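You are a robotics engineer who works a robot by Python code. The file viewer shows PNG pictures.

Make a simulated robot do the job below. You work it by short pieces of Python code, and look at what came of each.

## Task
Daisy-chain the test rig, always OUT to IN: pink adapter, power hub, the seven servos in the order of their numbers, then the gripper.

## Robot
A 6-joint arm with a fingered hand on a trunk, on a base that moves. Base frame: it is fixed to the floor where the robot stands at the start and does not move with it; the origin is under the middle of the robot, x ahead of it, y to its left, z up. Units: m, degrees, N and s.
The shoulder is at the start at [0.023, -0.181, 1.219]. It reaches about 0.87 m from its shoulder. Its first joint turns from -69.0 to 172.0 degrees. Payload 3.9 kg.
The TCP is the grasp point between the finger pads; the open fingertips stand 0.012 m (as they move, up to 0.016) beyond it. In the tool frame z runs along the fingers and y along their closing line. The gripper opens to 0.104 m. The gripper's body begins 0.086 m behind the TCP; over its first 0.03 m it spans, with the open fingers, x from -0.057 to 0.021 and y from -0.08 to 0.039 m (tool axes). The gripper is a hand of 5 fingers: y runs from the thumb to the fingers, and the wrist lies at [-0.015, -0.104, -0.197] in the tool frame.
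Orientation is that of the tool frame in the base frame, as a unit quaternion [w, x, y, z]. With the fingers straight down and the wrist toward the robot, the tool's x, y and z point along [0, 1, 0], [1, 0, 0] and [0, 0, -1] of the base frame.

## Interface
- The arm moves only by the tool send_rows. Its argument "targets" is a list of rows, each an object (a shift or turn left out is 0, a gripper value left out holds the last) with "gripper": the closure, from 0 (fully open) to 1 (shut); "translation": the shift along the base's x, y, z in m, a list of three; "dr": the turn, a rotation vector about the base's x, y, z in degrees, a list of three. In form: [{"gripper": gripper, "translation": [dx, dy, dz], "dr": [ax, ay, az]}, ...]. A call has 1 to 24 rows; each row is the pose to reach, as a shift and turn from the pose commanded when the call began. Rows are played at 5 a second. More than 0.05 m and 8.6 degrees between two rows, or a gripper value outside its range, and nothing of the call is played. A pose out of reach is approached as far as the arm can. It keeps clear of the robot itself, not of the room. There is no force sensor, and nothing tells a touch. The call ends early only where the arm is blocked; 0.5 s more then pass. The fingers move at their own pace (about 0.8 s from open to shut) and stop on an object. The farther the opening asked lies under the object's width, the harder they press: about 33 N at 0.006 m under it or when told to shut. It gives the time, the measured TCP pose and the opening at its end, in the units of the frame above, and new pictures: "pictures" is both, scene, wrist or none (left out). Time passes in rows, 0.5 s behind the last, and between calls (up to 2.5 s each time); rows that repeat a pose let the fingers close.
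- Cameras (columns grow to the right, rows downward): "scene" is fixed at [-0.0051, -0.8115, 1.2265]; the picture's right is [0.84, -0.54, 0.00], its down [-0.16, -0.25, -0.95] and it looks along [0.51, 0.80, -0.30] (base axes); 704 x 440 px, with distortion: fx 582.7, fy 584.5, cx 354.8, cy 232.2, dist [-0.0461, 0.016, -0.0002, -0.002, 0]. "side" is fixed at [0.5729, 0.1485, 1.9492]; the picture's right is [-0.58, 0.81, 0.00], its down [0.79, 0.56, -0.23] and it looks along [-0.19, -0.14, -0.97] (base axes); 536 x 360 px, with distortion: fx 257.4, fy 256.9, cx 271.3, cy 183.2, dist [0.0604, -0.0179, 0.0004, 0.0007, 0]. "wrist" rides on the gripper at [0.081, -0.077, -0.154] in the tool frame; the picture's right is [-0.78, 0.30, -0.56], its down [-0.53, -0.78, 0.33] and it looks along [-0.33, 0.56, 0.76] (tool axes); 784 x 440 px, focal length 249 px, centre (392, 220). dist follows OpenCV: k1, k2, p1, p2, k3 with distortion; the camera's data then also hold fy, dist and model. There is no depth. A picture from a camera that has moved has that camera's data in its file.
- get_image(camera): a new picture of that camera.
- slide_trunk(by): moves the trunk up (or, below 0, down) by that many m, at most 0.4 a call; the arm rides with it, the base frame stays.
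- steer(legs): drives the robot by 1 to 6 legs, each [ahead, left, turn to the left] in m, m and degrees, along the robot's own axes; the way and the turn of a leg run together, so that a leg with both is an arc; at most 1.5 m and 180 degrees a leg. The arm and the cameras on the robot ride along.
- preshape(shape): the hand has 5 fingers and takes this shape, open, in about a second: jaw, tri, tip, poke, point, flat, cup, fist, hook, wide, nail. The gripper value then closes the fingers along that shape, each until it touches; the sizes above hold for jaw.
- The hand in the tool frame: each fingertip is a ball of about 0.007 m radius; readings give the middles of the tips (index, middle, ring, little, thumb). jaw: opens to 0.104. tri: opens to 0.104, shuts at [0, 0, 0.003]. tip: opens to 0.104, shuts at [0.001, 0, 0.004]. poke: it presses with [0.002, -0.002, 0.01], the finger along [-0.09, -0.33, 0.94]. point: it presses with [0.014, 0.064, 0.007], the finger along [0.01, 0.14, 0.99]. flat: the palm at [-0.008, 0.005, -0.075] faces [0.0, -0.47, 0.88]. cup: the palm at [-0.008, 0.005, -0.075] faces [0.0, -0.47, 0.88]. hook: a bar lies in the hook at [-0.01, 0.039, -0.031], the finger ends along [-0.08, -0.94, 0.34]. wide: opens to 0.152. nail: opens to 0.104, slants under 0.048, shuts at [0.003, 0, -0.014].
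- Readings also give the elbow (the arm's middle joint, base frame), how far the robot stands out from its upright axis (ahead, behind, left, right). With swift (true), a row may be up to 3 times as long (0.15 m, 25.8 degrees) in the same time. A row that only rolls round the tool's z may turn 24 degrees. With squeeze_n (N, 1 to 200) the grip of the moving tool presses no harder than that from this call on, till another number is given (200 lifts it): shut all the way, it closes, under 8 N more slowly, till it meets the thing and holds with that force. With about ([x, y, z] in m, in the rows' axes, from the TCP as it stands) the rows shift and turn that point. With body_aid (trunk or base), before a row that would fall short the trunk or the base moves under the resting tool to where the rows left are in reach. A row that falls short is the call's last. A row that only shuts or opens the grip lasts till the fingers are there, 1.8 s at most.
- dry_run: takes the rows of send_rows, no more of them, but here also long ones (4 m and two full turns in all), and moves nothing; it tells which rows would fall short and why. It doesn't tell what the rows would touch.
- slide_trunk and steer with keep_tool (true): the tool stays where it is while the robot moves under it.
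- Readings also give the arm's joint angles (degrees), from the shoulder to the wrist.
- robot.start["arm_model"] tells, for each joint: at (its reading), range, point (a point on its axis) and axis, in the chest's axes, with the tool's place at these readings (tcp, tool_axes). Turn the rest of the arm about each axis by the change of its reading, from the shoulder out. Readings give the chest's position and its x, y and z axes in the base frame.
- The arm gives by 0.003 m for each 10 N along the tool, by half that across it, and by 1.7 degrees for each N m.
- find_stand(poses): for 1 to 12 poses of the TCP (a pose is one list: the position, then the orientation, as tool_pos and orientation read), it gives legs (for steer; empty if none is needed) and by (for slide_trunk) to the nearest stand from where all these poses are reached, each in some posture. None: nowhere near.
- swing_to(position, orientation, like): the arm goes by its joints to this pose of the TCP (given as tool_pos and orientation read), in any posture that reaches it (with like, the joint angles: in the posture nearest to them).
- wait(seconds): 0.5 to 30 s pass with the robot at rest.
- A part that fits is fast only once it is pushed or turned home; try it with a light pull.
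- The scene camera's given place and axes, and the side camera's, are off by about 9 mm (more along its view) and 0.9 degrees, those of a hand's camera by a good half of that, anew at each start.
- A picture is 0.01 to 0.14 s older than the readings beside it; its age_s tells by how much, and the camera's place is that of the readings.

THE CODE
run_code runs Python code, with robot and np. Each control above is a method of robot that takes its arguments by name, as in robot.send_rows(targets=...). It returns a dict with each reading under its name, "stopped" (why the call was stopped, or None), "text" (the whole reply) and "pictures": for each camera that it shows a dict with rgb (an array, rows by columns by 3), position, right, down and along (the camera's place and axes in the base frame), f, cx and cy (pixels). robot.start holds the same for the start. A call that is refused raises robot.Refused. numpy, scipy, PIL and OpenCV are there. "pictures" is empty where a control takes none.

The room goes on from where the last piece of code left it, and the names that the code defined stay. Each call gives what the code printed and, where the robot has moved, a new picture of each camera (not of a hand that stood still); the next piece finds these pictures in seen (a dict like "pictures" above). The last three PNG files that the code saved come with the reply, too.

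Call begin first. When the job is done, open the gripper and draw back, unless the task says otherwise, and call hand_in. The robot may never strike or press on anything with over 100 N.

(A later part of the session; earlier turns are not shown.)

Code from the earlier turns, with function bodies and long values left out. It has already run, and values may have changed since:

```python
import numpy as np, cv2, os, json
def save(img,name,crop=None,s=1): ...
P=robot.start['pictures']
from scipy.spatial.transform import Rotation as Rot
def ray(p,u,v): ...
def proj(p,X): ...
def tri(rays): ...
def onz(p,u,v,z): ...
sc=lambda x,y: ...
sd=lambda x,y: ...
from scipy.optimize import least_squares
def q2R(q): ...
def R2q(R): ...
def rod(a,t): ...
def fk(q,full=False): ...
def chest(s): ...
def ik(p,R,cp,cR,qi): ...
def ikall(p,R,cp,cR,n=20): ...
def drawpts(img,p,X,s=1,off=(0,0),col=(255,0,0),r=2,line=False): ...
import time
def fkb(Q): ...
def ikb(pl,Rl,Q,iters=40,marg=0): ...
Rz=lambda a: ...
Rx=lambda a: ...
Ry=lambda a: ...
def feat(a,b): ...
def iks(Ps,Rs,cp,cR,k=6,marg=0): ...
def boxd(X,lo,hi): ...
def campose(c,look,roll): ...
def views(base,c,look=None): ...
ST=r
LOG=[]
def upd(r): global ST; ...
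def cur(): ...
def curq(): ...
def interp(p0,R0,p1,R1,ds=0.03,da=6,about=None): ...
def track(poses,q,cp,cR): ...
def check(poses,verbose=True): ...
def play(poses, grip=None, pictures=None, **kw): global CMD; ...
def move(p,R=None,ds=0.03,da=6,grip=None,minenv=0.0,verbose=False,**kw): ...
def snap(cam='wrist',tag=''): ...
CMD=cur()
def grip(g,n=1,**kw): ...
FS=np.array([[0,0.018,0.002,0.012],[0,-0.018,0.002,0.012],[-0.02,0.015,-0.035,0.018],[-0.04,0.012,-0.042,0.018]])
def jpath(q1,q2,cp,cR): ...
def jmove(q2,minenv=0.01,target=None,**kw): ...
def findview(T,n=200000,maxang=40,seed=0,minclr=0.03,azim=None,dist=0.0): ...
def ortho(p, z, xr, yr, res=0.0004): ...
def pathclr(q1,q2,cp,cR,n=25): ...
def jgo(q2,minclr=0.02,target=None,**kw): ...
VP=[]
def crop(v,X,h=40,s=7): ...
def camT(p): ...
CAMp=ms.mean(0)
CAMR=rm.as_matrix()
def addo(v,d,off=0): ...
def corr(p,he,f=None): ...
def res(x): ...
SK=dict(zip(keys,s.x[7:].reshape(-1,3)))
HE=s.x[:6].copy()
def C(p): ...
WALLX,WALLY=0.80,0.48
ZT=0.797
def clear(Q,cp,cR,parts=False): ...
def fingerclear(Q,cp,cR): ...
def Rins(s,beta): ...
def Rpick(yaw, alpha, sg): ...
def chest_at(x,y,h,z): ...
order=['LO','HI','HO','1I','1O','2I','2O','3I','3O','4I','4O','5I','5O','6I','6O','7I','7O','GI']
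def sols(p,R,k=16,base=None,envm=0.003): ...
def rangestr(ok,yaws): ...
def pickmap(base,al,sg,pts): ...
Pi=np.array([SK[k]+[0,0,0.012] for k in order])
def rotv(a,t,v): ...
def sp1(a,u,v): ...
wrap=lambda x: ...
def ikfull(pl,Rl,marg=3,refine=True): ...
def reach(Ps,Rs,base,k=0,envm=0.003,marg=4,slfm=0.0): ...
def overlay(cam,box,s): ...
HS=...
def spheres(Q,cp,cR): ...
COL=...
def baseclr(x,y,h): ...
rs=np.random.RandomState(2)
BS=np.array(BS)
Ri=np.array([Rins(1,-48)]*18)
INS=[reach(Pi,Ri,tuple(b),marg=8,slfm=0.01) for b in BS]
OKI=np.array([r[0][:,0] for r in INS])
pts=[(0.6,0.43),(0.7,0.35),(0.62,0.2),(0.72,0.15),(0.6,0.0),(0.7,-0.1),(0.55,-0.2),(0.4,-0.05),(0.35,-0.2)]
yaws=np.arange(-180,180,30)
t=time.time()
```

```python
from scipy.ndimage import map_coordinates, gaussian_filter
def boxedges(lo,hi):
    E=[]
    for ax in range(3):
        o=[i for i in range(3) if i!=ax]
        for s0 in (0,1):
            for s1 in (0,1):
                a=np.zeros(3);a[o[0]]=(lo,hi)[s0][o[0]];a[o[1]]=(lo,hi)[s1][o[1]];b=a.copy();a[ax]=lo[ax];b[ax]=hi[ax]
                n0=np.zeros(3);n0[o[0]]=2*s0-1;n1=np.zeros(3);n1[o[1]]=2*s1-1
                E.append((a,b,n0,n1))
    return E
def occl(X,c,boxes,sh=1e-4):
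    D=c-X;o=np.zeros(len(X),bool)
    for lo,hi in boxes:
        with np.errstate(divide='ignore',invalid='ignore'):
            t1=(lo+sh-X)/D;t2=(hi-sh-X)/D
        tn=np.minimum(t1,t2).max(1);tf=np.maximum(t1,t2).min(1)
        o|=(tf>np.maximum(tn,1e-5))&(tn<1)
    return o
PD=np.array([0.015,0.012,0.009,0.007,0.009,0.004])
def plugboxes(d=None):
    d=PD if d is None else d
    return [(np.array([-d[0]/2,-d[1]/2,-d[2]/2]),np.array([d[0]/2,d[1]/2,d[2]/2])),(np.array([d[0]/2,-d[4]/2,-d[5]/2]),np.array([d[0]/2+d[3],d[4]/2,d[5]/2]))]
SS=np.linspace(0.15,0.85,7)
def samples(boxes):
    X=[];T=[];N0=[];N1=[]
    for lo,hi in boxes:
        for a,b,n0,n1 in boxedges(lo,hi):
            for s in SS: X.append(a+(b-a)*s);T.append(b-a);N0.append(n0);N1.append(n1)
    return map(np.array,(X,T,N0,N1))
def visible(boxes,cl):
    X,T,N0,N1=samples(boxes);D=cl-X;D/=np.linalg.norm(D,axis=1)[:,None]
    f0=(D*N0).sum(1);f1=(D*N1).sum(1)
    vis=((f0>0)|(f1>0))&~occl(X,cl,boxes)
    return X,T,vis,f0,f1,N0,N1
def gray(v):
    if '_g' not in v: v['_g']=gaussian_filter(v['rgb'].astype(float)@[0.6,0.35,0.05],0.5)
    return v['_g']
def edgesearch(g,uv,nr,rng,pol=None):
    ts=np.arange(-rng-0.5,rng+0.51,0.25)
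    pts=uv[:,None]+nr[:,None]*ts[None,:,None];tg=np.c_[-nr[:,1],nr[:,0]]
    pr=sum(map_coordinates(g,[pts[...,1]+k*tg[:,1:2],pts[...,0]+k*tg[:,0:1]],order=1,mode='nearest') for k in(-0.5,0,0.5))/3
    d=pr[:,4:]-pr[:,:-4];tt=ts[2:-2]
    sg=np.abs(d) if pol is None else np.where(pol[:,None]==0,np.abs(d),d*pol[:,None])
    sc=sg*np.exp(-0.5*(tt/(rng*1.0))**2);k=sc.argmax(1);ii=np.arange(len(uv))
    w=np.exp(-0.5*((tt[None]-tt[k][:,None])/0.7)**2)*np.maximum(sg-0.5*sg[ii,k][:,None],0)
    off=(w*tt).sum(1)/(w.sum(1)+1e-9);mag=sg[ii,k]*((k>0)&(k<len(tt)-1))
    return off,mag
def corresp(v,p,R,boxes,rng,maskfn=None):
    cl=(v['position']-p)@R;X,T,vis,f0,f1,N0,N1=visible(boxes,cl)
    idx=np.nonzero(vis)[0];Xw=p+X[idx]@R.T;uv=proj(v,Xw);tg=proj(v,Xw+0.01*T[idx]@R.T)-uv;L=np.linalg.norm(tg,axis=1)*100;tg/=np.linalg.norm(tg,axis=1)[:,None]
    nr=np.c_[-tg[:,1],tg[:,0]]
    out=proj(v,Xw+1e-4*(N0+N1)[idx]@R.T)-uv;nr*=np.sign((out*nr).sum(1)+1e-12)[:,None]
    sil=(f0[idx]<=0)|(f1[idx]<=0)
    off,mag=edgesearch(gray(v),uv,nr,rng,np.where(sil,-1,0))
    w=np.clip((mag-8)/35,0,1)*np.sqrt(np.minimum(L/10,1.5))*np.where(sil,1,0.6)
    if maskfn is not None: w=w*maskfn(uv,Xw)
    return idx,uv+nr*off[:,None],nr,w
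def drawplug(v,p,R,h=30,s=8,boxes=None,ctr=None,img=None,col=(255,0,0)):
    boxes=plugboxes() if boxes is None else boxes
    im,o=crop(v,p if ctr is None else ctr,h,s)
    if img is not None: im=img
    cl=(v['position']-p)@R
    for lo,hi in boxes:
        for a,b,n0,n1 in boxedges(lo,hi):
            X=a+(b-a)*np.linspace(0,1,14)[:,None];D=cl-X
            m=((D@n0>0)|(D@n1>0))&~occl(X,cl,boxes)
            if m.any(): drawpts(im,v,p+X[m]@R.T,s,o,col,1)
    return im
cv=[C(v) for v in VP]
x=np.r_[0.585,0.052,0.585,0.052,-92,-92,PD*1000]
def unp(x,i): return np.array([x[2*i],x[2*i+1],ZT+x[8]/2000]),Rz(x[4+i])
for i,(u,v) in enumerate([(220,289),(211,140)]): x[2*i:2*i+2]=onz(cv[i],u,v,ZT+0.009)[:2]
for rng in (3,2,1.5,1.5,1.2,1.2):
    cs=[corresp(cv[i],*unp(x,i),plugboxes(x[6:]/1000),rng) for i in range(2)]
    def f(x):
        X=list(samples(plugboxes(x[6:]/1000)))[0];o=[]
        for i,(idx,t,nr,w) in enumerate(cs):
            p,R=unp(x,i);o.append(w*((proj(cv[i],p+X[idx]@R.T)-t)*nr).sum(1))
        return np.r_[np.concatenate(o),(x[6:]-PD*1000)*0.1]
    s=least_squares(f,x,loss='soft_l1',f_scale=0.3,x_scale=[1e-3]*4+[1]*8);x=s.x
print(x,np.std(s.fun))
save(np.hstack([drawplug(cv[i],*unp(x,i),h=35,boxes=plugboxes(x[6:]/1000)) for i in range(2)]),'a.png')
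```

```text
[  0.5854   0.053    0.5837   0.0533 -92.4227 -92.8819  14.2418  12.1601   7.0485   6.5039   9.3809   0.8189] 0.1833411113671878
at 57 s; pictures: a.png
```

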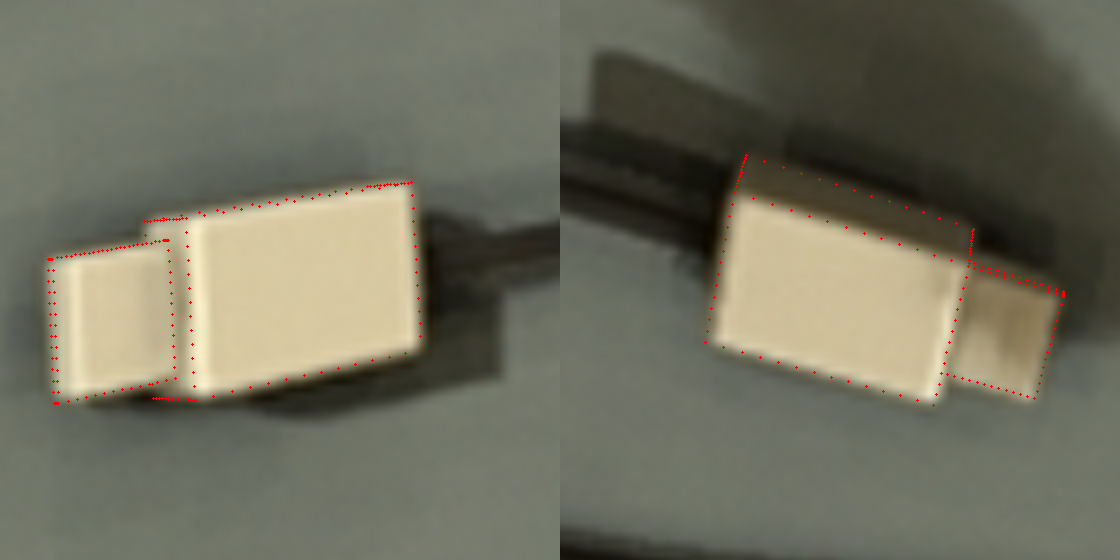

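```python
PD=np.array([0.014,0.012,0.0076,0.0065,0.009,0.0036])
def snap(cam='wrist',tag=''):
    r=upd(robot.get_image(camera=cam)) if False else robot.get_image(camera=cam)
    p=dict(r['pictures'][cam]);p['r']={k:v for k,v in r.items() if k not in('pictures','text')}
    p['tool']=cur();p['tag']=tag;p['tips']=np.array(ST.get('fingertips'));p['q']=curq()
    LOG.append(p);return p
def sols(p,R,base=None,envm=0.003,marg=3):
    return reach(p,R,chest(ST) if base is None else base,envm=envm,marg=marg,slfm=-0.005)[1][1]
def goto(p,R,minclr=0.02,**kw):
    Q=sols(p,R)
    if len(Q)==0: raise RuntimeError('unreachable')
    q=Q[np.argmin(np.abs(Q-curq()).max(1))];print('goto q',np.round(q))
    return jgo(q,minclr,target=(np.array(p,float),R),**kw)
pg=np.array([0.5845,0.053,ZT+0.004]);Rg=Rpick(-92.6,0,-1)
print(np.round(sols(pg+[0,0,0.05],Rg)),np.round(sols(pg+[0,0,0.005],Rg)),np.round(sols(pg+[0,0,0.15],Rg)),curq())
grip(0.7)
goto(pg+[0,0,0.05],Rg)
upd(robot.wait(seconds=0.5))
w=snap();print(w['r'].keys());print(ST['tool_pos'],CMD[0],w['position']-camT(w)[1]@CAMR.T@CAMp,ST['fingertips'])
def toolof(v):
    c,Rc=camT(v);R=Rc@CAMR.T;return c-R@CAMp,R
def drawtips(img,v,raw,s,o,r=0.007):
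    tp,tR=toolof(raw)
    for t in raw['tips'][[0,4]]:
        X=tp+tR@t;u=(proj(v,X)[0]-o+0.5)*s-0.5;d=(X-v['position'])@v['along']
        cv2.circle(img,(int(u[0]),int(u[1])),int(r/d*v['f']*s),(0,255,0),1)
im,o=crop(C(w),cur()[0],60,8);drawtips(im,C(w),w,8,o);save(im,'a.png')
```

```text
[[ -10.   59.   89. -155.   59. -115.]
 [ -11.   39.   95.    5.  -64.   66.]] [[  -8.   51.   82. -160.   54. -120.]
 [  -8.   34.   86.    1.  -58.   64.]] [[ -17.   81.   99. -139.   61. -103.]
 [ -19.   61.  111.   20.  -72.   81.]
 [ -48.  117.   98. -132.   38.  -67.]
 [ -45.   94.  112.   24.  -54.  115.]] [  27.8   42.6   41.6   27.3 -108.2   35.5]
goto q [-11.  39.  95.   5. -64.  66.]
dict_keys(['stopped', 'taken'])
[0.5828, 0.0528, 0.8544] [0.5845 0.053  0.851 ] [0.5836 0.0546 0.8538] [[0.0001, 0.0225, 0.0041], [-0.0091, -0.0035, -0.0478], [-0.0251, -0.0066, -0.0551], [-0.0353, -0.008, -0.0619], [0.0, -0.0229, 0.0027]]
at 62 s; pictures: scene, wrist, side, a.png
```

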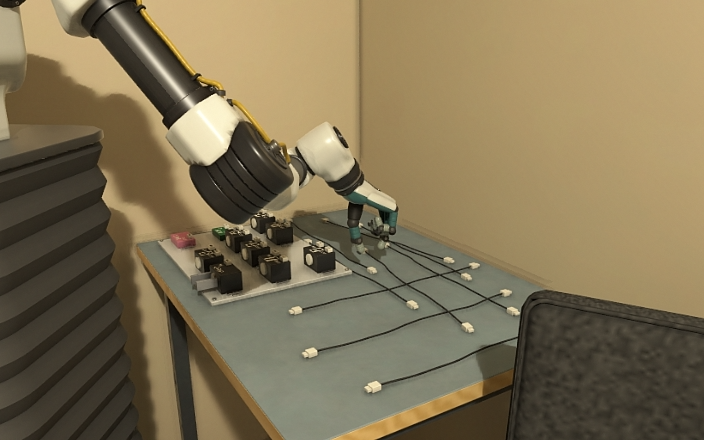

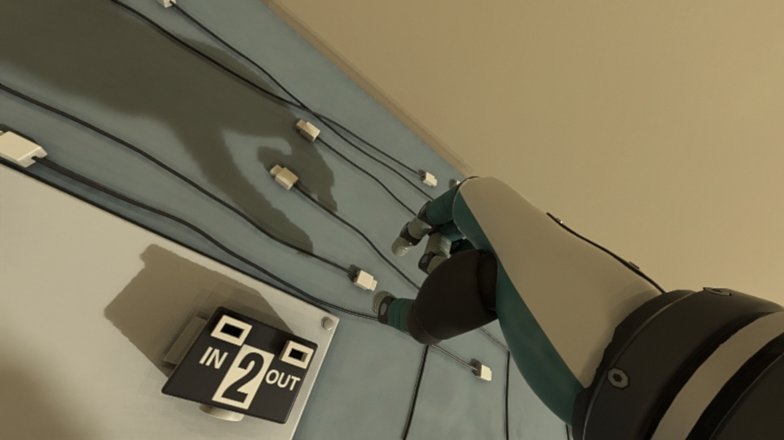

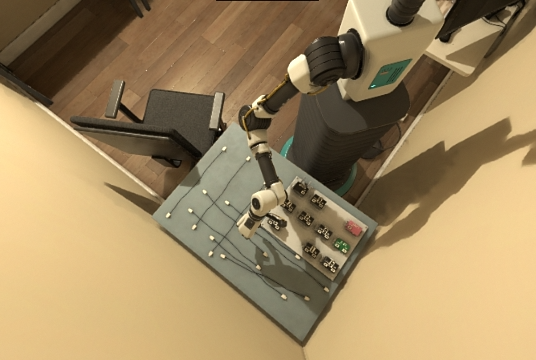

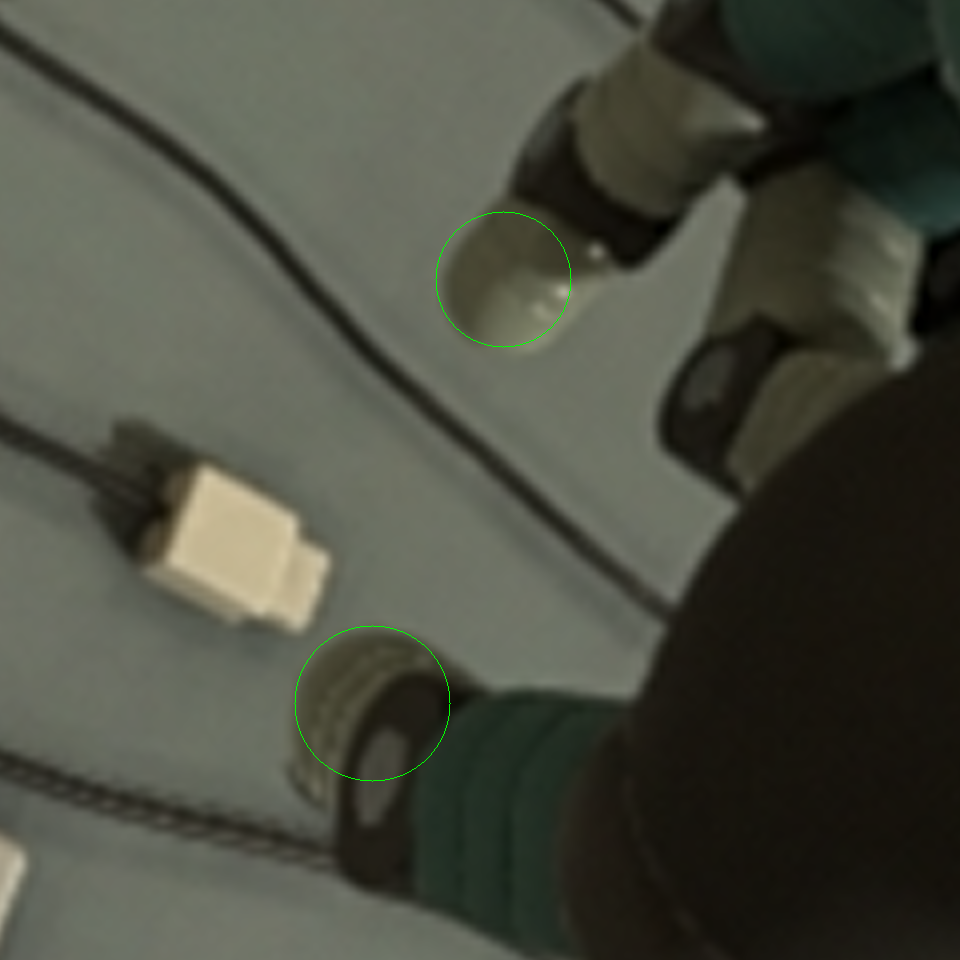

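```python
def fitflat(v,p,yaw,z=None,rngs=(4,3,2,1.5,1.2),maskfn=None):
    z=ZT+PD[2]/2 if z is None else z
    B=plugboxes();X=list(samples(B))[0];x=np.array([p[0],p[1],yaw],float)
    for rng in rngs:
        idx,t,nr,w=corresp(v,np.array([x[0],x[1],z]),Rz(x[2]),B,rng,maskfn)
        f=lambda x:w*((proj(v,np.array([x[0],x[1],z])+X[idx]@Rz(x[2]).T)-t)*nr).sum(1)
        s=least_squares(f,x,loss='soft_l1',f_scale=0.3,x_scale=[1e-3,1e-3,5]);x=s.x
    score=np.sum(w*np.exp(-0.5*(s.fun/np.maximum(w,1e-6)/0.4)**2))
    return np.array([x[0],x[1],z]),x[2],score
def sync():
    global CMD
    CMD=cur()
p,yaw,scr=fitflat(C(w),pg,-92.6);print(p,yaw,scr)
save(drawplug(C(w),p,Rz(yaw)),'a.png')
sync()
Rg=Rpick(yaw,0,-1)
grip(0.76)
move([p[0],p[1],ZT+0.018],Rg,ds=0.01,minenv=-0.01)
print(np.array(ST['tool_pos'])-CMD[0],ST['fingertips'][0],ST['fingertips'][4])
for dz in np.arange(0.015,0.0075,-0.001):
    move([p[0],p[1],ZT+dz],minenv=-0.01)
    print(round(dz,4),(np.array(ST['tool_pos'])-CMD[0])*1000,ST['fingertips'][0],ST['fingertips'][4],ST['orientation'],ST['joint angles'])
w=snap();im,o=crop(C(w),cur()[0],40,10);drawtips(im,C(w),w,10,o);save(im,'b.png')
```

```text
[0.5853 0.0529 0.8008] -91.45242589989763 43.70651869121345
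[-0.0008 -0.     -0.0016] [0.0001, 0.0195, 0.004] [-0.0001, -0.0209, 0.0033]
0.015 [-0.1514  0.6622  0.7   ] [0.0004, 0.0181, 0.0043] [-0.0001, -0.0209, 0.0033] [-0.002, 0.715, 0.699, 0.001] [-9.1, 34.8, 0.0, 88.3, 1.8, -58.5, 63.3]
0.014 [ 0.2486  1.7622 -0.7   ] [0.0008, 0.0108, 0.0019] [0.0001, -0.0122, 0.0011] [-0.002, 0.717, 0.698, 0.0] [-8.9, 34.6, 0.0, 88.0, 1.7, -58.4, 63.1]
0.013 [-0.1514  0.9622  0.8   ] [-0.0002, 0.0156, 0.0024] [0.0005, -0.018, 0.0012] [-0.001, 0.716, 0.698, 0.002] [-8.9, 34.6, 0.0, 88.0, 1.7, -58.4, 63.2]
0.012 [ 0.1486 -0.1378  3.4   ] [-0.0002, 0.0156, 0.0024] [0.0002, -0.0187, 0.0018] [-0.001, 0.716, 0.698, 0.002] [-8.8, 34.6, 0.0, 87.8, 1.7, -58.2, 63.1]
0.011 [ 0.6486 -0.3378  4.5   ] [0.0011, 0.0156, 0.003] [-0.0003, -0.0169, 0.0016] [-0.001, 0.716, 0.698, 0.002] [-8.7, 34.6, 0.0, 87.7, 1.7, -58.2, 63.1]
0.01 [0.4486 0.0622 5.    ] [0.0014, 0.0126, 0.0033] [0.0002, -0.0138, 0.0019] [-0.001, 0.715, 0.699, 0.004] [-8.9, 34.5, 0.0, 87.6, 1.4, -57.7, 63.2]
0.009 [ 0.6486 -0.0378  6.1   ] [0.0004, 0.0143, 0.0024] [-0.0003, -0.0149, 0.0018] [0.0, 0.714, 0.7, 0.005] [-8.9, 34.6, 0.0, 87.5, 1.4, -57.5, 63.2]
0.008 [1.4486 0.2622 5.1   ] [0.0004, 0.0143, 0.0024] [-0.0003, -0.0149, 0.0018] [0.0, 0.714, 0.7, 0.005] [-8.8, 34.6, 0.0, 87.4, 1.5, -57.4, 63.2]
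at 70 s; pictures: scene, wrist, side, a.png, b.png
```

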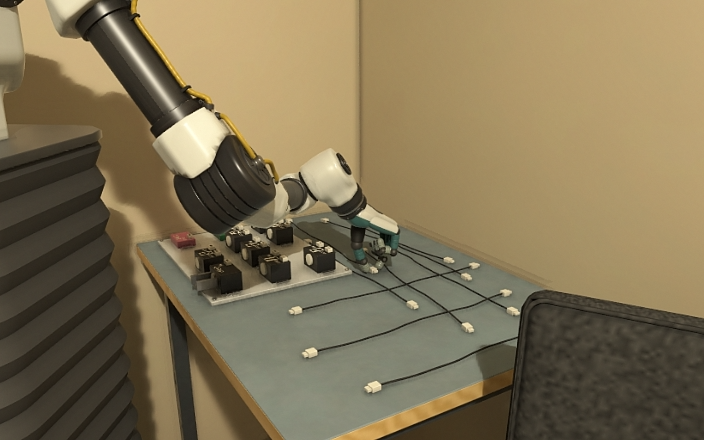

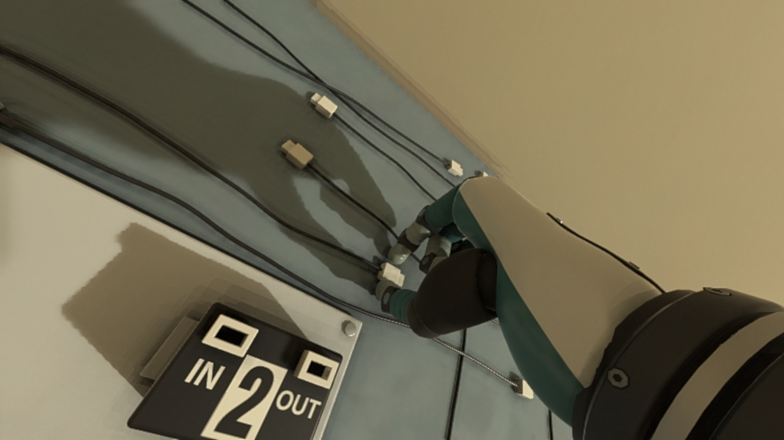

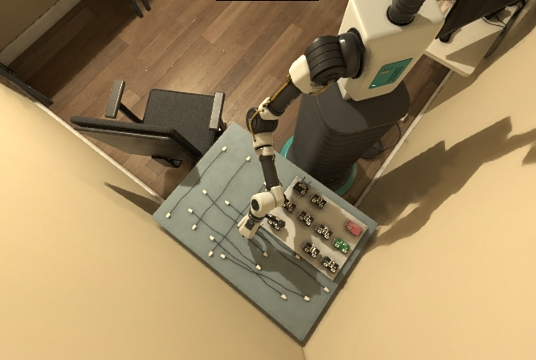

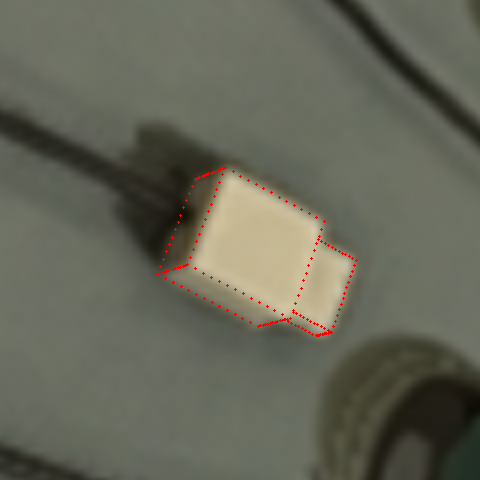

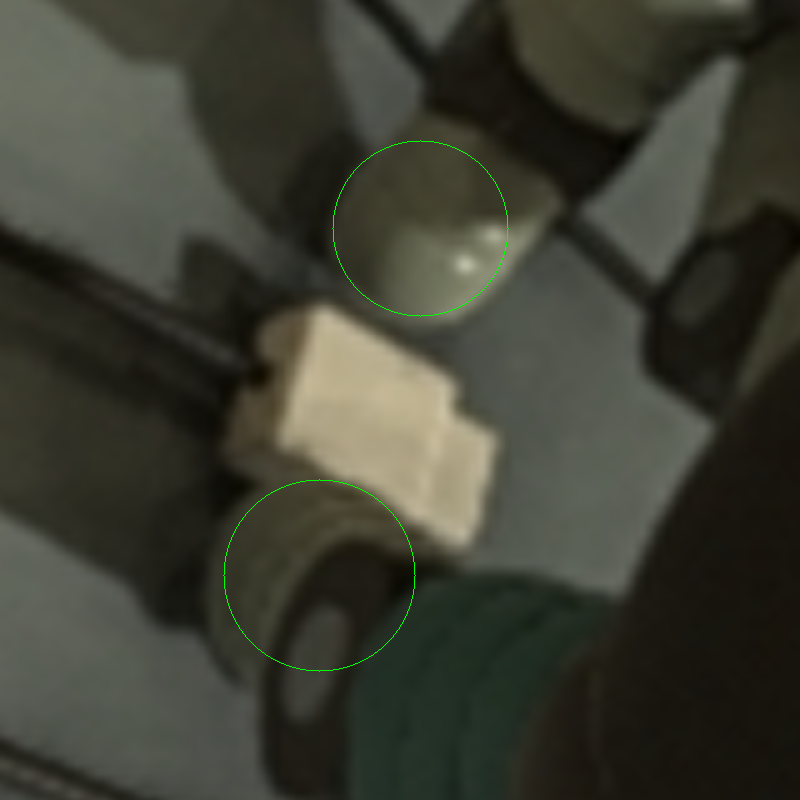

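```python
def st(tag=''):
    print(tag,'dp',np.round((np.array(ST['tool_pos'])-CMD[0])*1000,1),'w',ST['grip_width'],ST['fingertips'][0],ST['fingertips'][4])
def hand(h=30,s=8):
    w=snap();im,o=crop(C(w),toolof(w)[0],h,s);drawtips(im,C(w),w,s,o);return im
ims=[]
move([p[0],p[1],ZT+0.0125],minenv=-0.01);st()
grip(1.0,squeeze_n=8);st('closed');ims.append(hand())
grip(1.0,2);st('closed')
move(CMD[0]+[0,0,0.008],ds=0.004,minenv=-0.01);st('lift');ims.append(hand())
move(CMD[0]+[0,0,0.02],ds=0.008,minenv=-0.01);st('lift');ims.append(hand())
save(np.hstack(ims),'a.png')
```

```text
dp [1.4 0.1 0.9] w 0.0224 [0.0007, 0.0149, 0.0027] [-0.0002, -0.0168, 0.0018]
closed dp [ 1.2 -0.2  1.1] w 0.0124 [0.001, 0.0116, 0.003] [-0.0006, -0.0122, 0.0023]
closed dp [ 1.3 -0.2  1. ] w 0.0134 [0.001, 0.0116, 0.003] [-0.0006, -0.0122, 0.0023]
lift dp [ 1.  -0.4 -1.2] w 0.0132 [0.001, 0.0116, 0.003] [-0.0005, -0.0114, 0.0015]
lift dp [ 3.   0.3 -1.5] w 0.0112 [0.0023, 0.0118, 0.0016] [-0.0005, -0.0114, 0.0015]
at 74 s; pictures: scene, wrist, side, a.png
```

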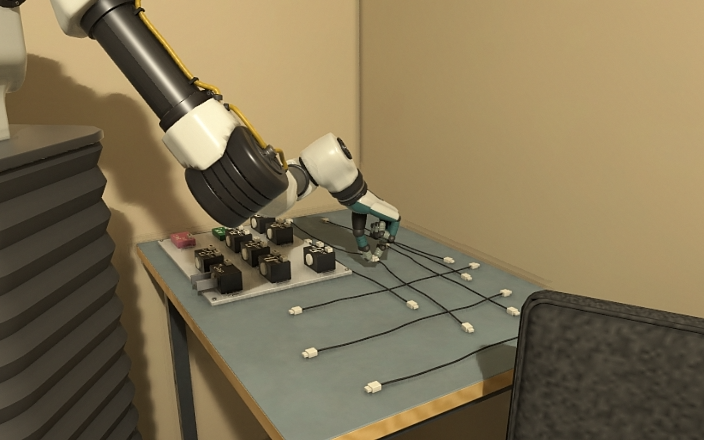

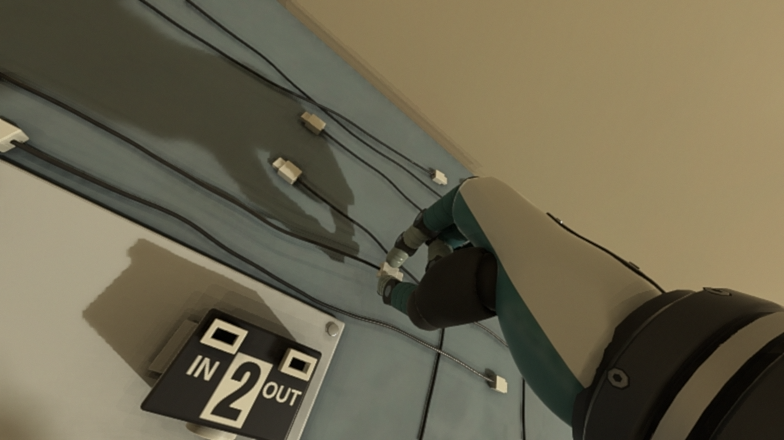

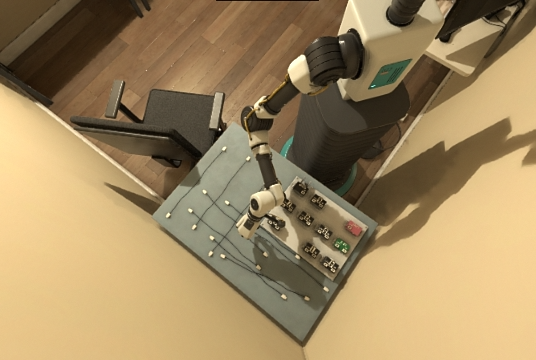

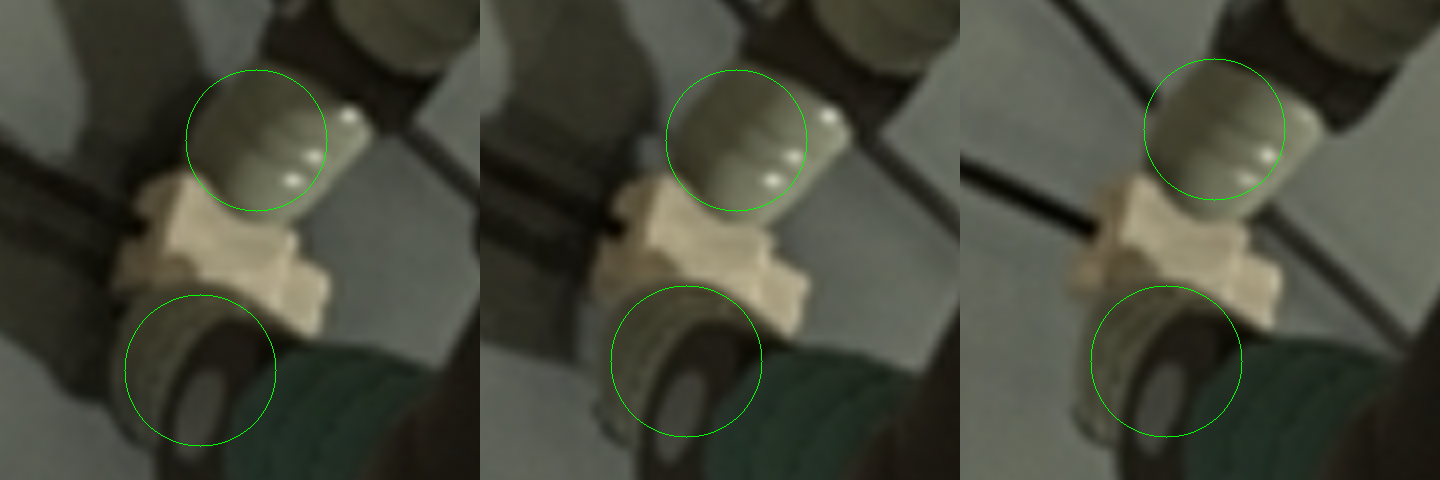

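```python
ZT=0.7995
def fit6(v,p,R,rngs=(3,2,1.5,1.2,1.2),maskfn=None,prior=None):
    B=plugboxes();X=list(samples(B))[0];x=np.zeros(6);p0=p.copy();R0=R.copy()
    pose=lambda x:(p0+x[:3]/1000,Rot.from_rotvec(x[3:],degrees=True).as_matrix()@R0)
    for rng in rngs:
        idx,t,nr,w=corresp(v,*pose(x),B,rng,maskfn)
        def f(x):
            p,R=pose(x);r=w*((proj(v,p+X[idx]@R.T)-t)*nr).sum(1)
            return np.r_[r,x[:3]*0.03,x[3:]*0.005] if prior is None else np.r_[r,prior(p,R)]
        s=least_squares(f,x,loss='soft_l1',f_scale=0.3);x=s.x
    r=s.fun[:len(w)];score=np.sum(w*np.exp(-0.5*(r/np.maximum(w,1e-6)/0.4)**2))
    return (*pose(x),score)
move(CMD[0]+[0,0.03,0.09],ds=0.015);st()
w=snap();sc_=snap('scene')
save(np.hstack([crop(C(w),toolof(w)[0],30,10)[0]]),'a.png');save(sc_,'b.png',(270,160,450,320),6)
```

```text
dp [ 1.3 -0.5 -0.3] w 0.0108 [0.0023, 0.0118, 0.0016] [0.0008, -0.0104, 0.0021]
at 76 s; pictures: scene, wrist, side, a.png, b.png
```

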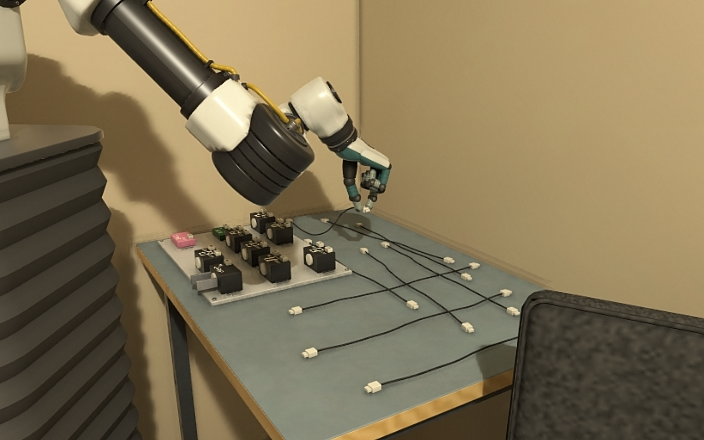

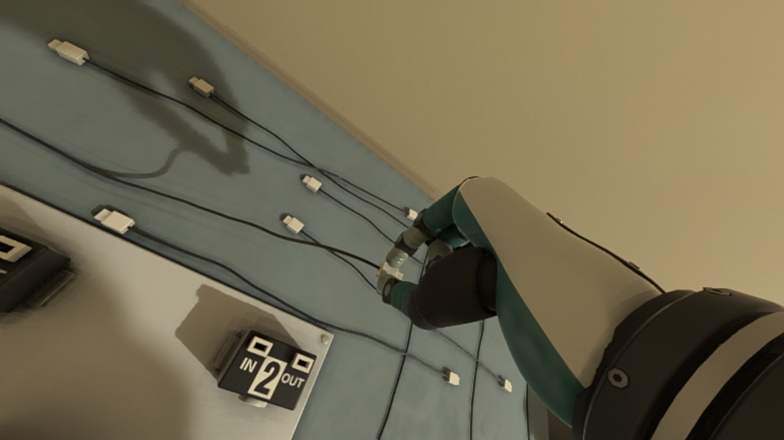

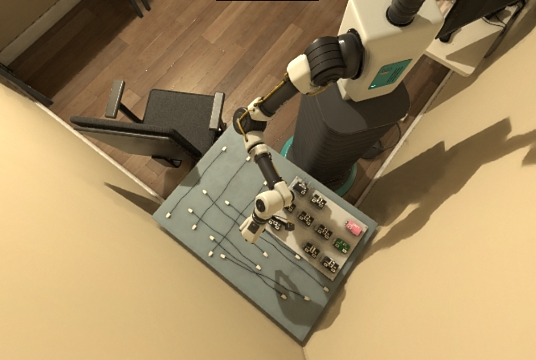

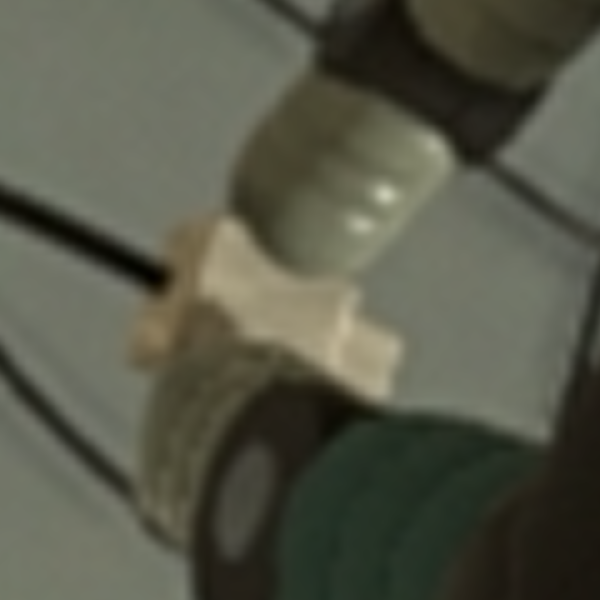

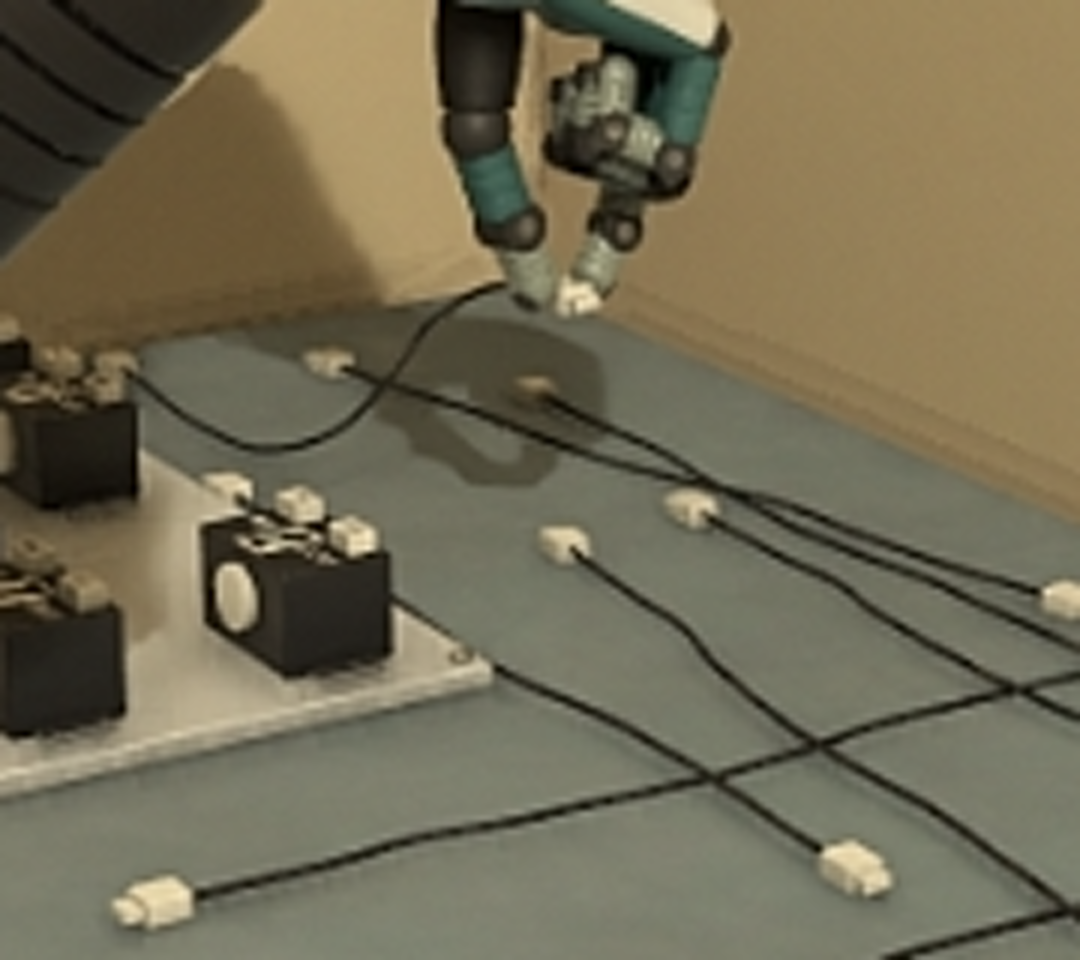

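```python
def toolcam(v):
    # corrected wrist camera expressed in the tool frame
    q={k:v[k] for k in('rgb',)};q.update(position=CAMp,right=CAMR[:,0],down=CAMR[:,1],along=CAMR[:,2],f=250.,cx=391.5,cy=219.5)
    return corr(q,HE,250.)
def creammask(v):
    a=v['rgb'].astype(float);m=(a[...,0]-a[...,1]>0.07*a[...,0])&(a[...,0]>70)
    return m
def fingermask(tv,tips):
    def fn(uv,Xw):
        w=np.ones(len(uv))
        for t,r,d in ((tips[0],0.007,np.array([0,0.5,-0.85])),(tips[4],0.008,np.array([0,-0.55,-0.83]))):
            for s in (0,0.004,0.008,0.012,0.016,0.02):
                c=t+d*s;D=Xw-tv['position'];L=np.linalg.norm(D,axis=1);D=D/L[:,None];a=D@(c-tv['position'])
                dist=np.linalg.norm(np.cross(D,c-tv['position']),axis=1)
                w[(dist<r+0.0004)&(a-np.sqrt(np.maximum(r*r-dist**2,0))<L+0.0005)]=0
        return w
    return fn
tv=toolcam(w);best=[]
for roll in (-40,-25,-10,0,15,30):
  for dz in (0.004,0.007):
    R0=Rx(roll)@np.diag([-1,1,-1.])
    p_,R_,s_=fit6(tv,np.array([0.001,0.001,dz]),R0,maskfn=fingermask(tv,w['tips']))
    best.append((s_,p_,R_))
best.sort(key=lambda b:-b[0])
for s_,p_,R_ in best[:5]: print(round(s_,1),p_*1000,Rot.from_matrix(R_@np.diag([-1,1,-1.])).as_rotvec(degrees=True))
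save(np.hstack([drawplug(tv,b[1],b[2],h=22,s=10) for b in best[:3]]),'a.png')
```

```text
10.4 [-11.4896  12.2937  30.8271] [-44.5403 -19.8566   6.1438]
10.2 [-11.6017  12.5249  31.034 ] [-46.1826 -20.9962   6.6236]
10.1 [-12.023   13.0951  31.5542] [-50.1073 -23.4763   7.7848]
10.1 [-9.3694  8.6135 26.7347] [-22.6962  -7.6807  -2.4593]
10.1 [-11.2649  12.1144  30.387 ] [-43.7938 -20.7994   6.4415]
at 76 s; pictures: a.png
```

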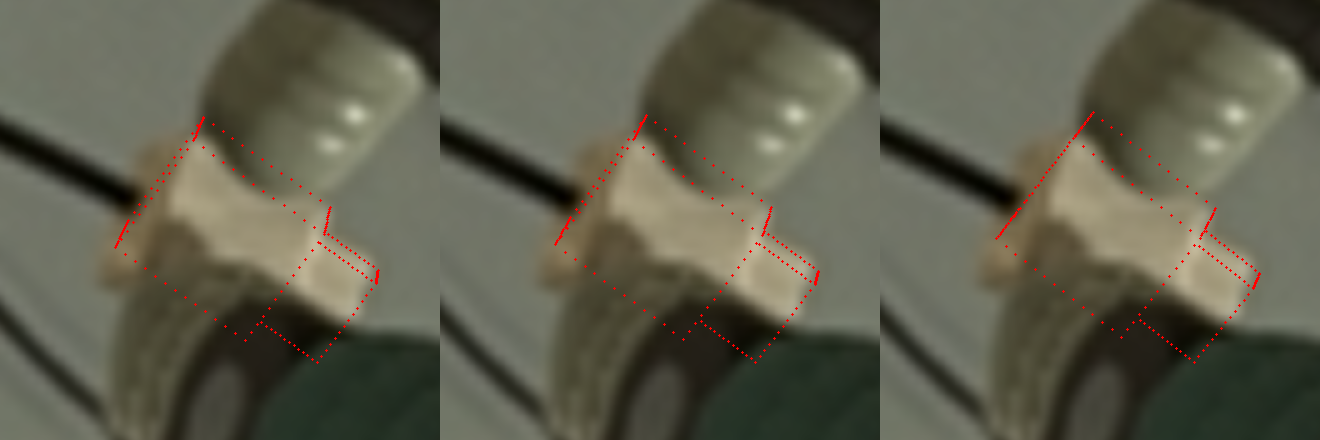

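```python
for k in SK: SK[k][2]={'H':0.833,'L':0.833}.get(k[0],0.853)
DEV={}
for d in '1234567':
    c=(SK[d+'I']+SK[d+'O'])/2;DEV[d]=(np.array([c[0]-0.032,c[1]-0.029,0.8]),np.array([c[0]+0.008,c[1]+0.029,0.853]))
c=(SK['HI']+SK['HO'])/2;DEV['H']=(np.array([c[0]-0.03,c[1]-0.03,0.8]),np.array([c[0]+0.008,c[1]+0.03,0.833]))
c=SK['LO'];DEV['L']=(np.array([c[0]-0.03,c[1]-0.018,0.8]),np.array([c[0]+0.012,c[1]+0.044,0.833]))
c=SK['GI'];DEV['G']=(np.array([c[0]-0.075,c[1]-0.048,0.8]),np.array([c[0]+0.012,c[1]+0.012,0.853]))
DONE=[]
def obst(X):
    d=[WALLX-X[...,0],WALLY-X[...,1],boxd(X,np.array([0.215,-0.355,0]),np.array([0.82,0.5,ZT])),boxd(X,np.array([0.27,0.06,0]),np.array([0.555,0.455,0.808])),boxd(X,np.array([0.38,-0.95,0]),np.array([0.75,-0.40,1.0]))]
    near=(X[...,2]<1.03)
    if near.any():
        Xn=X[near];dd=[boxd(Xn,lo,hi) for lo,hi in DEV.values()]+[boxd(Xn,SK[k]-[0.004,0.006,0],SK[k]+[0.004,0.006,0.025]) for k in DONE]
        e=np.full(X.shape[:-1],0.15);e[near]=np.minimum.reduce(dd);d.append(e)
    return np.minimum.reduce(d)
def clear(Q,cp,cR,parts=False):
    X,r=spheres(Q,cp,cR)
    env=obst(X)-r
    Xl=(X-cp)@cR
    slf=np.minimum(boxd(Xl,np.array([-0.11,-0.09,-0.25]),np.array([0.13,0.12,0.42])),boxd(Xl,np.array([-0.17,-0.14,-1.2]),np.array([0.19,0.15,-0.21])))-r
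    slf[:,0]=1
    if parts:return env,slf
    return env.min(1),slf.min(1)
def fingerclear(Q,cp,cR):
    a,b,_,_=fkb(Q);X=(a[:,None]+np.einsum('nij,kj->nki',b,FS[:,:3]))@cR.T+cp
    return (obst(X)-FS[:,3]).min(1)
t=time.time()
for be in (50,55,60,65):
    Ri=np.array([Rins(1,-be)]*18);Pi=np.array([SK[k]+[0,0,0.009] for k in order])
    print(be,dict(zip(order,np.array([reach(Pi,Ri,tuple(b),marg=8,slfm=0.01,envm=0.001)[0][:,0] for b in BS[:250]]).sum(0).tolist())))
pts=[(0.69,0.40),(0.68,0.32),(0.65,0.25),(0.73,0.25),(0.62,0.15),(0.72,0.12),(0.62,0.0),(0.72,-0.05),(0.5,-0.12),(0.35,-0.12)]
yaws=np.arange(-105,91,15)
for al in (25,35,45):
    Ps=np.array([[x,y,ZT+0.01] for x,y in pts for a in yaws]);Rs=np.array([Rpick(a,al,1) for p in pts for a in yaws])
    OK=np.array([reach(Ps,Rs,tuple(b),marg=5,slfm=0.005)[0][:,0] for b in BS[:300]])
    print(al,yaws)
    for p_,row in zip(pts,OK.sum(0).reshape(len(pts),-1)): print(p_,row)
print(time.time()-t)
```

```text
50 {'LO': 44, 'HI': 39, 'HO': 41, '1I': 40, '1O': 51, '2I': 56, '2O': 53, '3I': 44, '3O': 44, '4I': 32, '4O': 34, '5I': 47, '5O': 46, '6I': 28, '6O': 27, '7I': 38, '7O': 40, 'GI': 17}
55 {'LO': 46, 'HI': 38, 'HO': 42, '1I': 43, '1O': 49, '2I': 55, '2O': 50, '3I': 45, '3O': 44, '4I': 38, '4O': 34, '5I': 46, '5O': 49, '6I': 29, '6O': 26, '7I': 35, '7O': 34, 'GI': 21}
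60 {'LO': 45, 'HI': 41, 'HO': 40, '1I': 0, '1O': 0, '2I': 52, '2O': 51, '3I': 0, '3O': 0, '4I': 33, '4O': 32, '5I': 46, '5O': 50, '6I': 33, '6O': 29, '7I': 37, '7O': 32, 'GI': 26}
65 {'LO': 46, 'HI': 43, 'HO': 40, '1I': 0, '1O': 0, '2I': 51, '2O': 50, '3I': 0, '3O': 0, '4I': 32, '4O': 23, '5I': 49, '5O': 42, '6I': 42, '6O': 28, '7I': 0, '7O': 31, 'GI': 28}
25 [-105  -90  -75  -60  -45  -30  -15    0   15   30   45   60   75   90]
(0.69, 0.4) [ 0  0  0  0  0  0  0  0  0  0  0 22 24 23]
(0.68, 0.32) [ 0  0  0  0  0  0  0  0 12 24 26 25 25 26]
(0.65, 0.25) [ 0  0  0  0  2  6  9 22 27 33 34 25 25 31]
(0.73, 0.25) [ 0  0  0  0  0  0  5 15 14 23 26 28 25 25]
(0.62, 0.15) [ 0  2  5  7  5 12 21 34 29 35 46 56 58 58]
(0.72, 0.12) [ 0  0  0  0  0  4 10 24 29 28 35 39 38 39]
(0.62, 0.0) [ 0  4 14  9 14 10 23 47 65 71 71 72 67 73]
(0.72, -0.05) [ 0  0  0  0  0 16 27 35 44 50 54 56 56 46]
(0.5, -0.12) [17 14 16 22 34 38 50 72 75 80 72 75 82 92]
(0.35, -0.12) [22 26 27 29 27 25 33 33 44 46 38 49 54 72]
35 [-105  -90  -75  -60  -45  -30  -15    0   15   30   45   60   75   90]
(0.69, 0.4) [ 0  0  0  0  0  0  0  0  0  0 16 20 19 22]
(0.68, 0.32) [ 0  0  0  0  0  0  0  0 15 22 25 26 31 31]
(0.65, 0.25) [ 0  0  0  2  3  7  9 15 29 35 32 26 23 30]
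(0.73, 0.25) [ 0  0  0  0  0  3  7 14 23 25 28 32 29 25]
(0.62, 0.15) [ 0  0  5  6  6 12 24 30  0 41 47 54 53 56]
(0.72, 0.12) [ 0  0  0  0  7 10 16 23 34 32 37 36 38 39]
(0.62, 0.0) [ 0  3  9 12 15 15 27 51 70 84 73 68 68 79]
(0.72, -0.05) [ 0  0  0  0 10 18 28 41 44 52 56 59 54 46]
(0.5, -0.12) [  9   8  10  17  27  33  52  77  78  75  72  74  95 106]
(0.35, -0.12) [28 23 20 24 27 29 29 31 43 47 41 48 67 87]
45 [-105  -90  -75  -60  -45  -30  -15    0   15   30   45   60   75   90]
(0.69, 0.4) [ 0  0  0  0  0  0  0  0  0  8 12  7 13 18]
(0.68, 0.32) [ 0  0  0  0  0  0  0  0 14 13 22 21 16 29]
(0.65, 0.25) [ 0  0  0  0  0  5 17 14  0 26 19  8 24 34]
(0.73, 0.25) [ 0  0  0  0  0  1  7 11 12 19 20 21 26 29]
(0.62, 0.15) [ 0  1  2  5  0  0  0  0  0  0  0  0 52 59]
(0.72, 0.12) [ 0  0  0  2  4  9 13 23 35 19 14 28 41 38]
(0.62, 0.0) [ 0  3  7  7 16 19  0 36 52 59 66 61 71 80]
(0.72, -0.05) [ 0  0  0  3 13 20 27 26 33 59 52 63 58 44]
(0.5, -0.12) [  4  12  10  11  26  36  44  69  73  72  70  81 112 106]
(0.35, -0.12) [23 21 24 21 25 29 29 33 48 49 47 57 87 91]
45.61417031288147
at 76 s; pictures: none, as the robot has not moved
```

```python
Rn=Rpick(-32,0,-1)
move([0.595,0.066,0.86],Rn,verbose=True)
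move([0.595,0.066,0.816],ds=0.01,minenv=-0.01);st()
move([0.595,0.066,0.812],ds=0.01,minenv=-0.01);st()
w1=snap()
grip(0.72);st()
move(CMD[0]+[0,0,0.05],ds=0.015,minenv=-0.01)
w=snap()
save(np.hstack([ortho(C(v),ZT+0.004,(0.52,0.78),(0.0,0.3),0.0005) for v in (w1,w)]),'a.png')
```

```text
n=10 ikerr=0.0001 env=0.080 self=0.141 maxdq=13 qend=[-14.  57.  90.  65. -40. -11.]
 dp [ 0.3  0.  -0.9] w 0.0002 [0.0007, 0.0055, 0.0038] [0.0001, -0.0039, 0.0032]
 dp [ 0.6 -0.7  0.5] w 0.0002 [0.0007, 0.0055, 0.0038] [-0.0013, -0.004, 0.0032]
 dp [ 0.7 -0.3 -1.3] w 0.031 [0.0011, 0.0196, 0.0012] [0.0009, -0.0171, 0.0022]
at 83 s; pictures: scene, wrist, side, a.png
```

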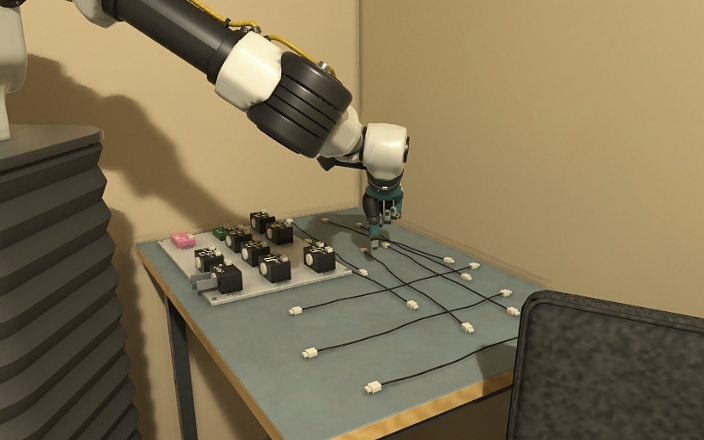

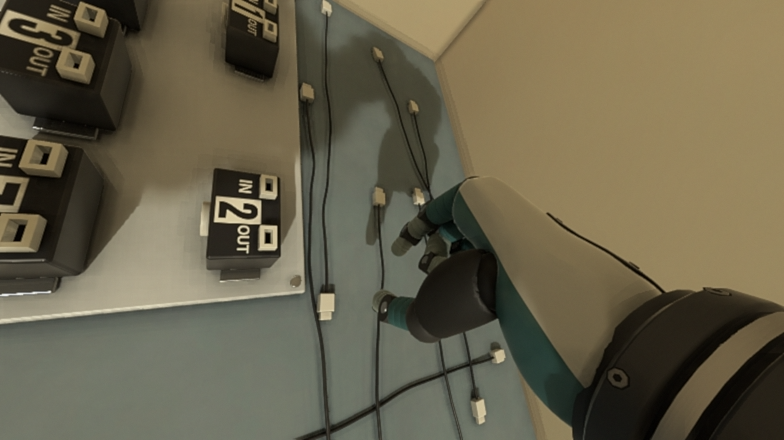

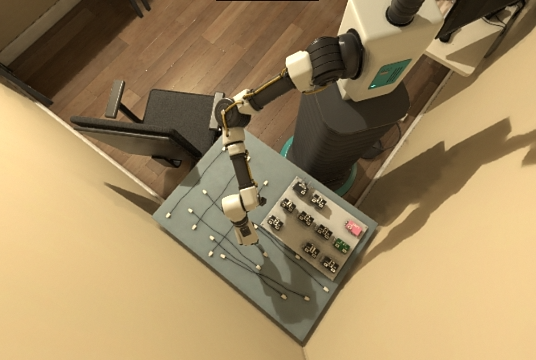

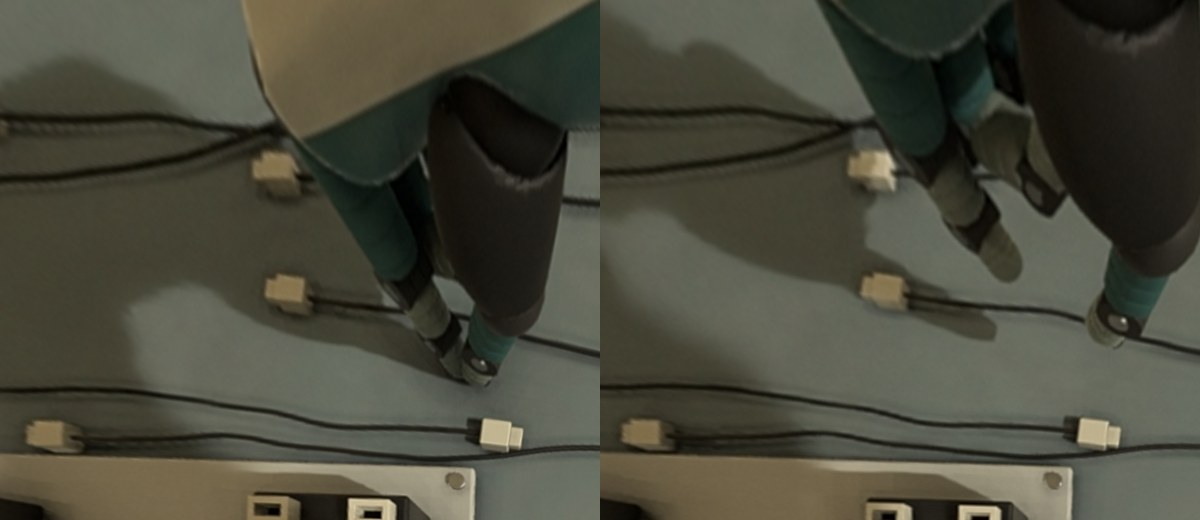

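```python
p,yaw,scr=fitflat(C(w),onz(C(w),379,198,ZT+0.005),88);print(p,yaw,scr)
pD=p.copy();yD=yaw
move(CMD[0]+[0,0,0.03])
upd(robot.preshape(shape='nail'));grip(0.76);st();sync()
Rg=Rpick(yD,0,1)
goto(pD+[0,0,0.03],Rg);sync();st()
w=snap();p,yaw,scr=fitflat(C(w),pD,yD);print(p,yaw,scr)
im,o=crop(C(w),toolof(w)[0],50,8);drawtips(im,C(w),w,8,o);save(im,'a.png')
save(snap('scene'),'b.png',(320,180,420,280),8)
```

```text
[0.634  0.155  0.8033] 79.18198432485761 20.863781481557396
 dp [ 1.2 -0.8 -1.7] w 0.0234 [0.0018, 0.0184, -0.0135] [0.0022, -0.0203, -0.0151]
goto q [ 17.  22.  68. -11. -66.  61.]
 dp [0. 0. 0.] w 0.0246 [0.0022, 0.0196, -0.0138] [0.0022, -0.0203, -0.0151]
[0.6324 0.1544 0.8033] 80.31155298862232 40.84864861549187
at 90 s; pictures: scene, wrist, side, a.png, b.png
```

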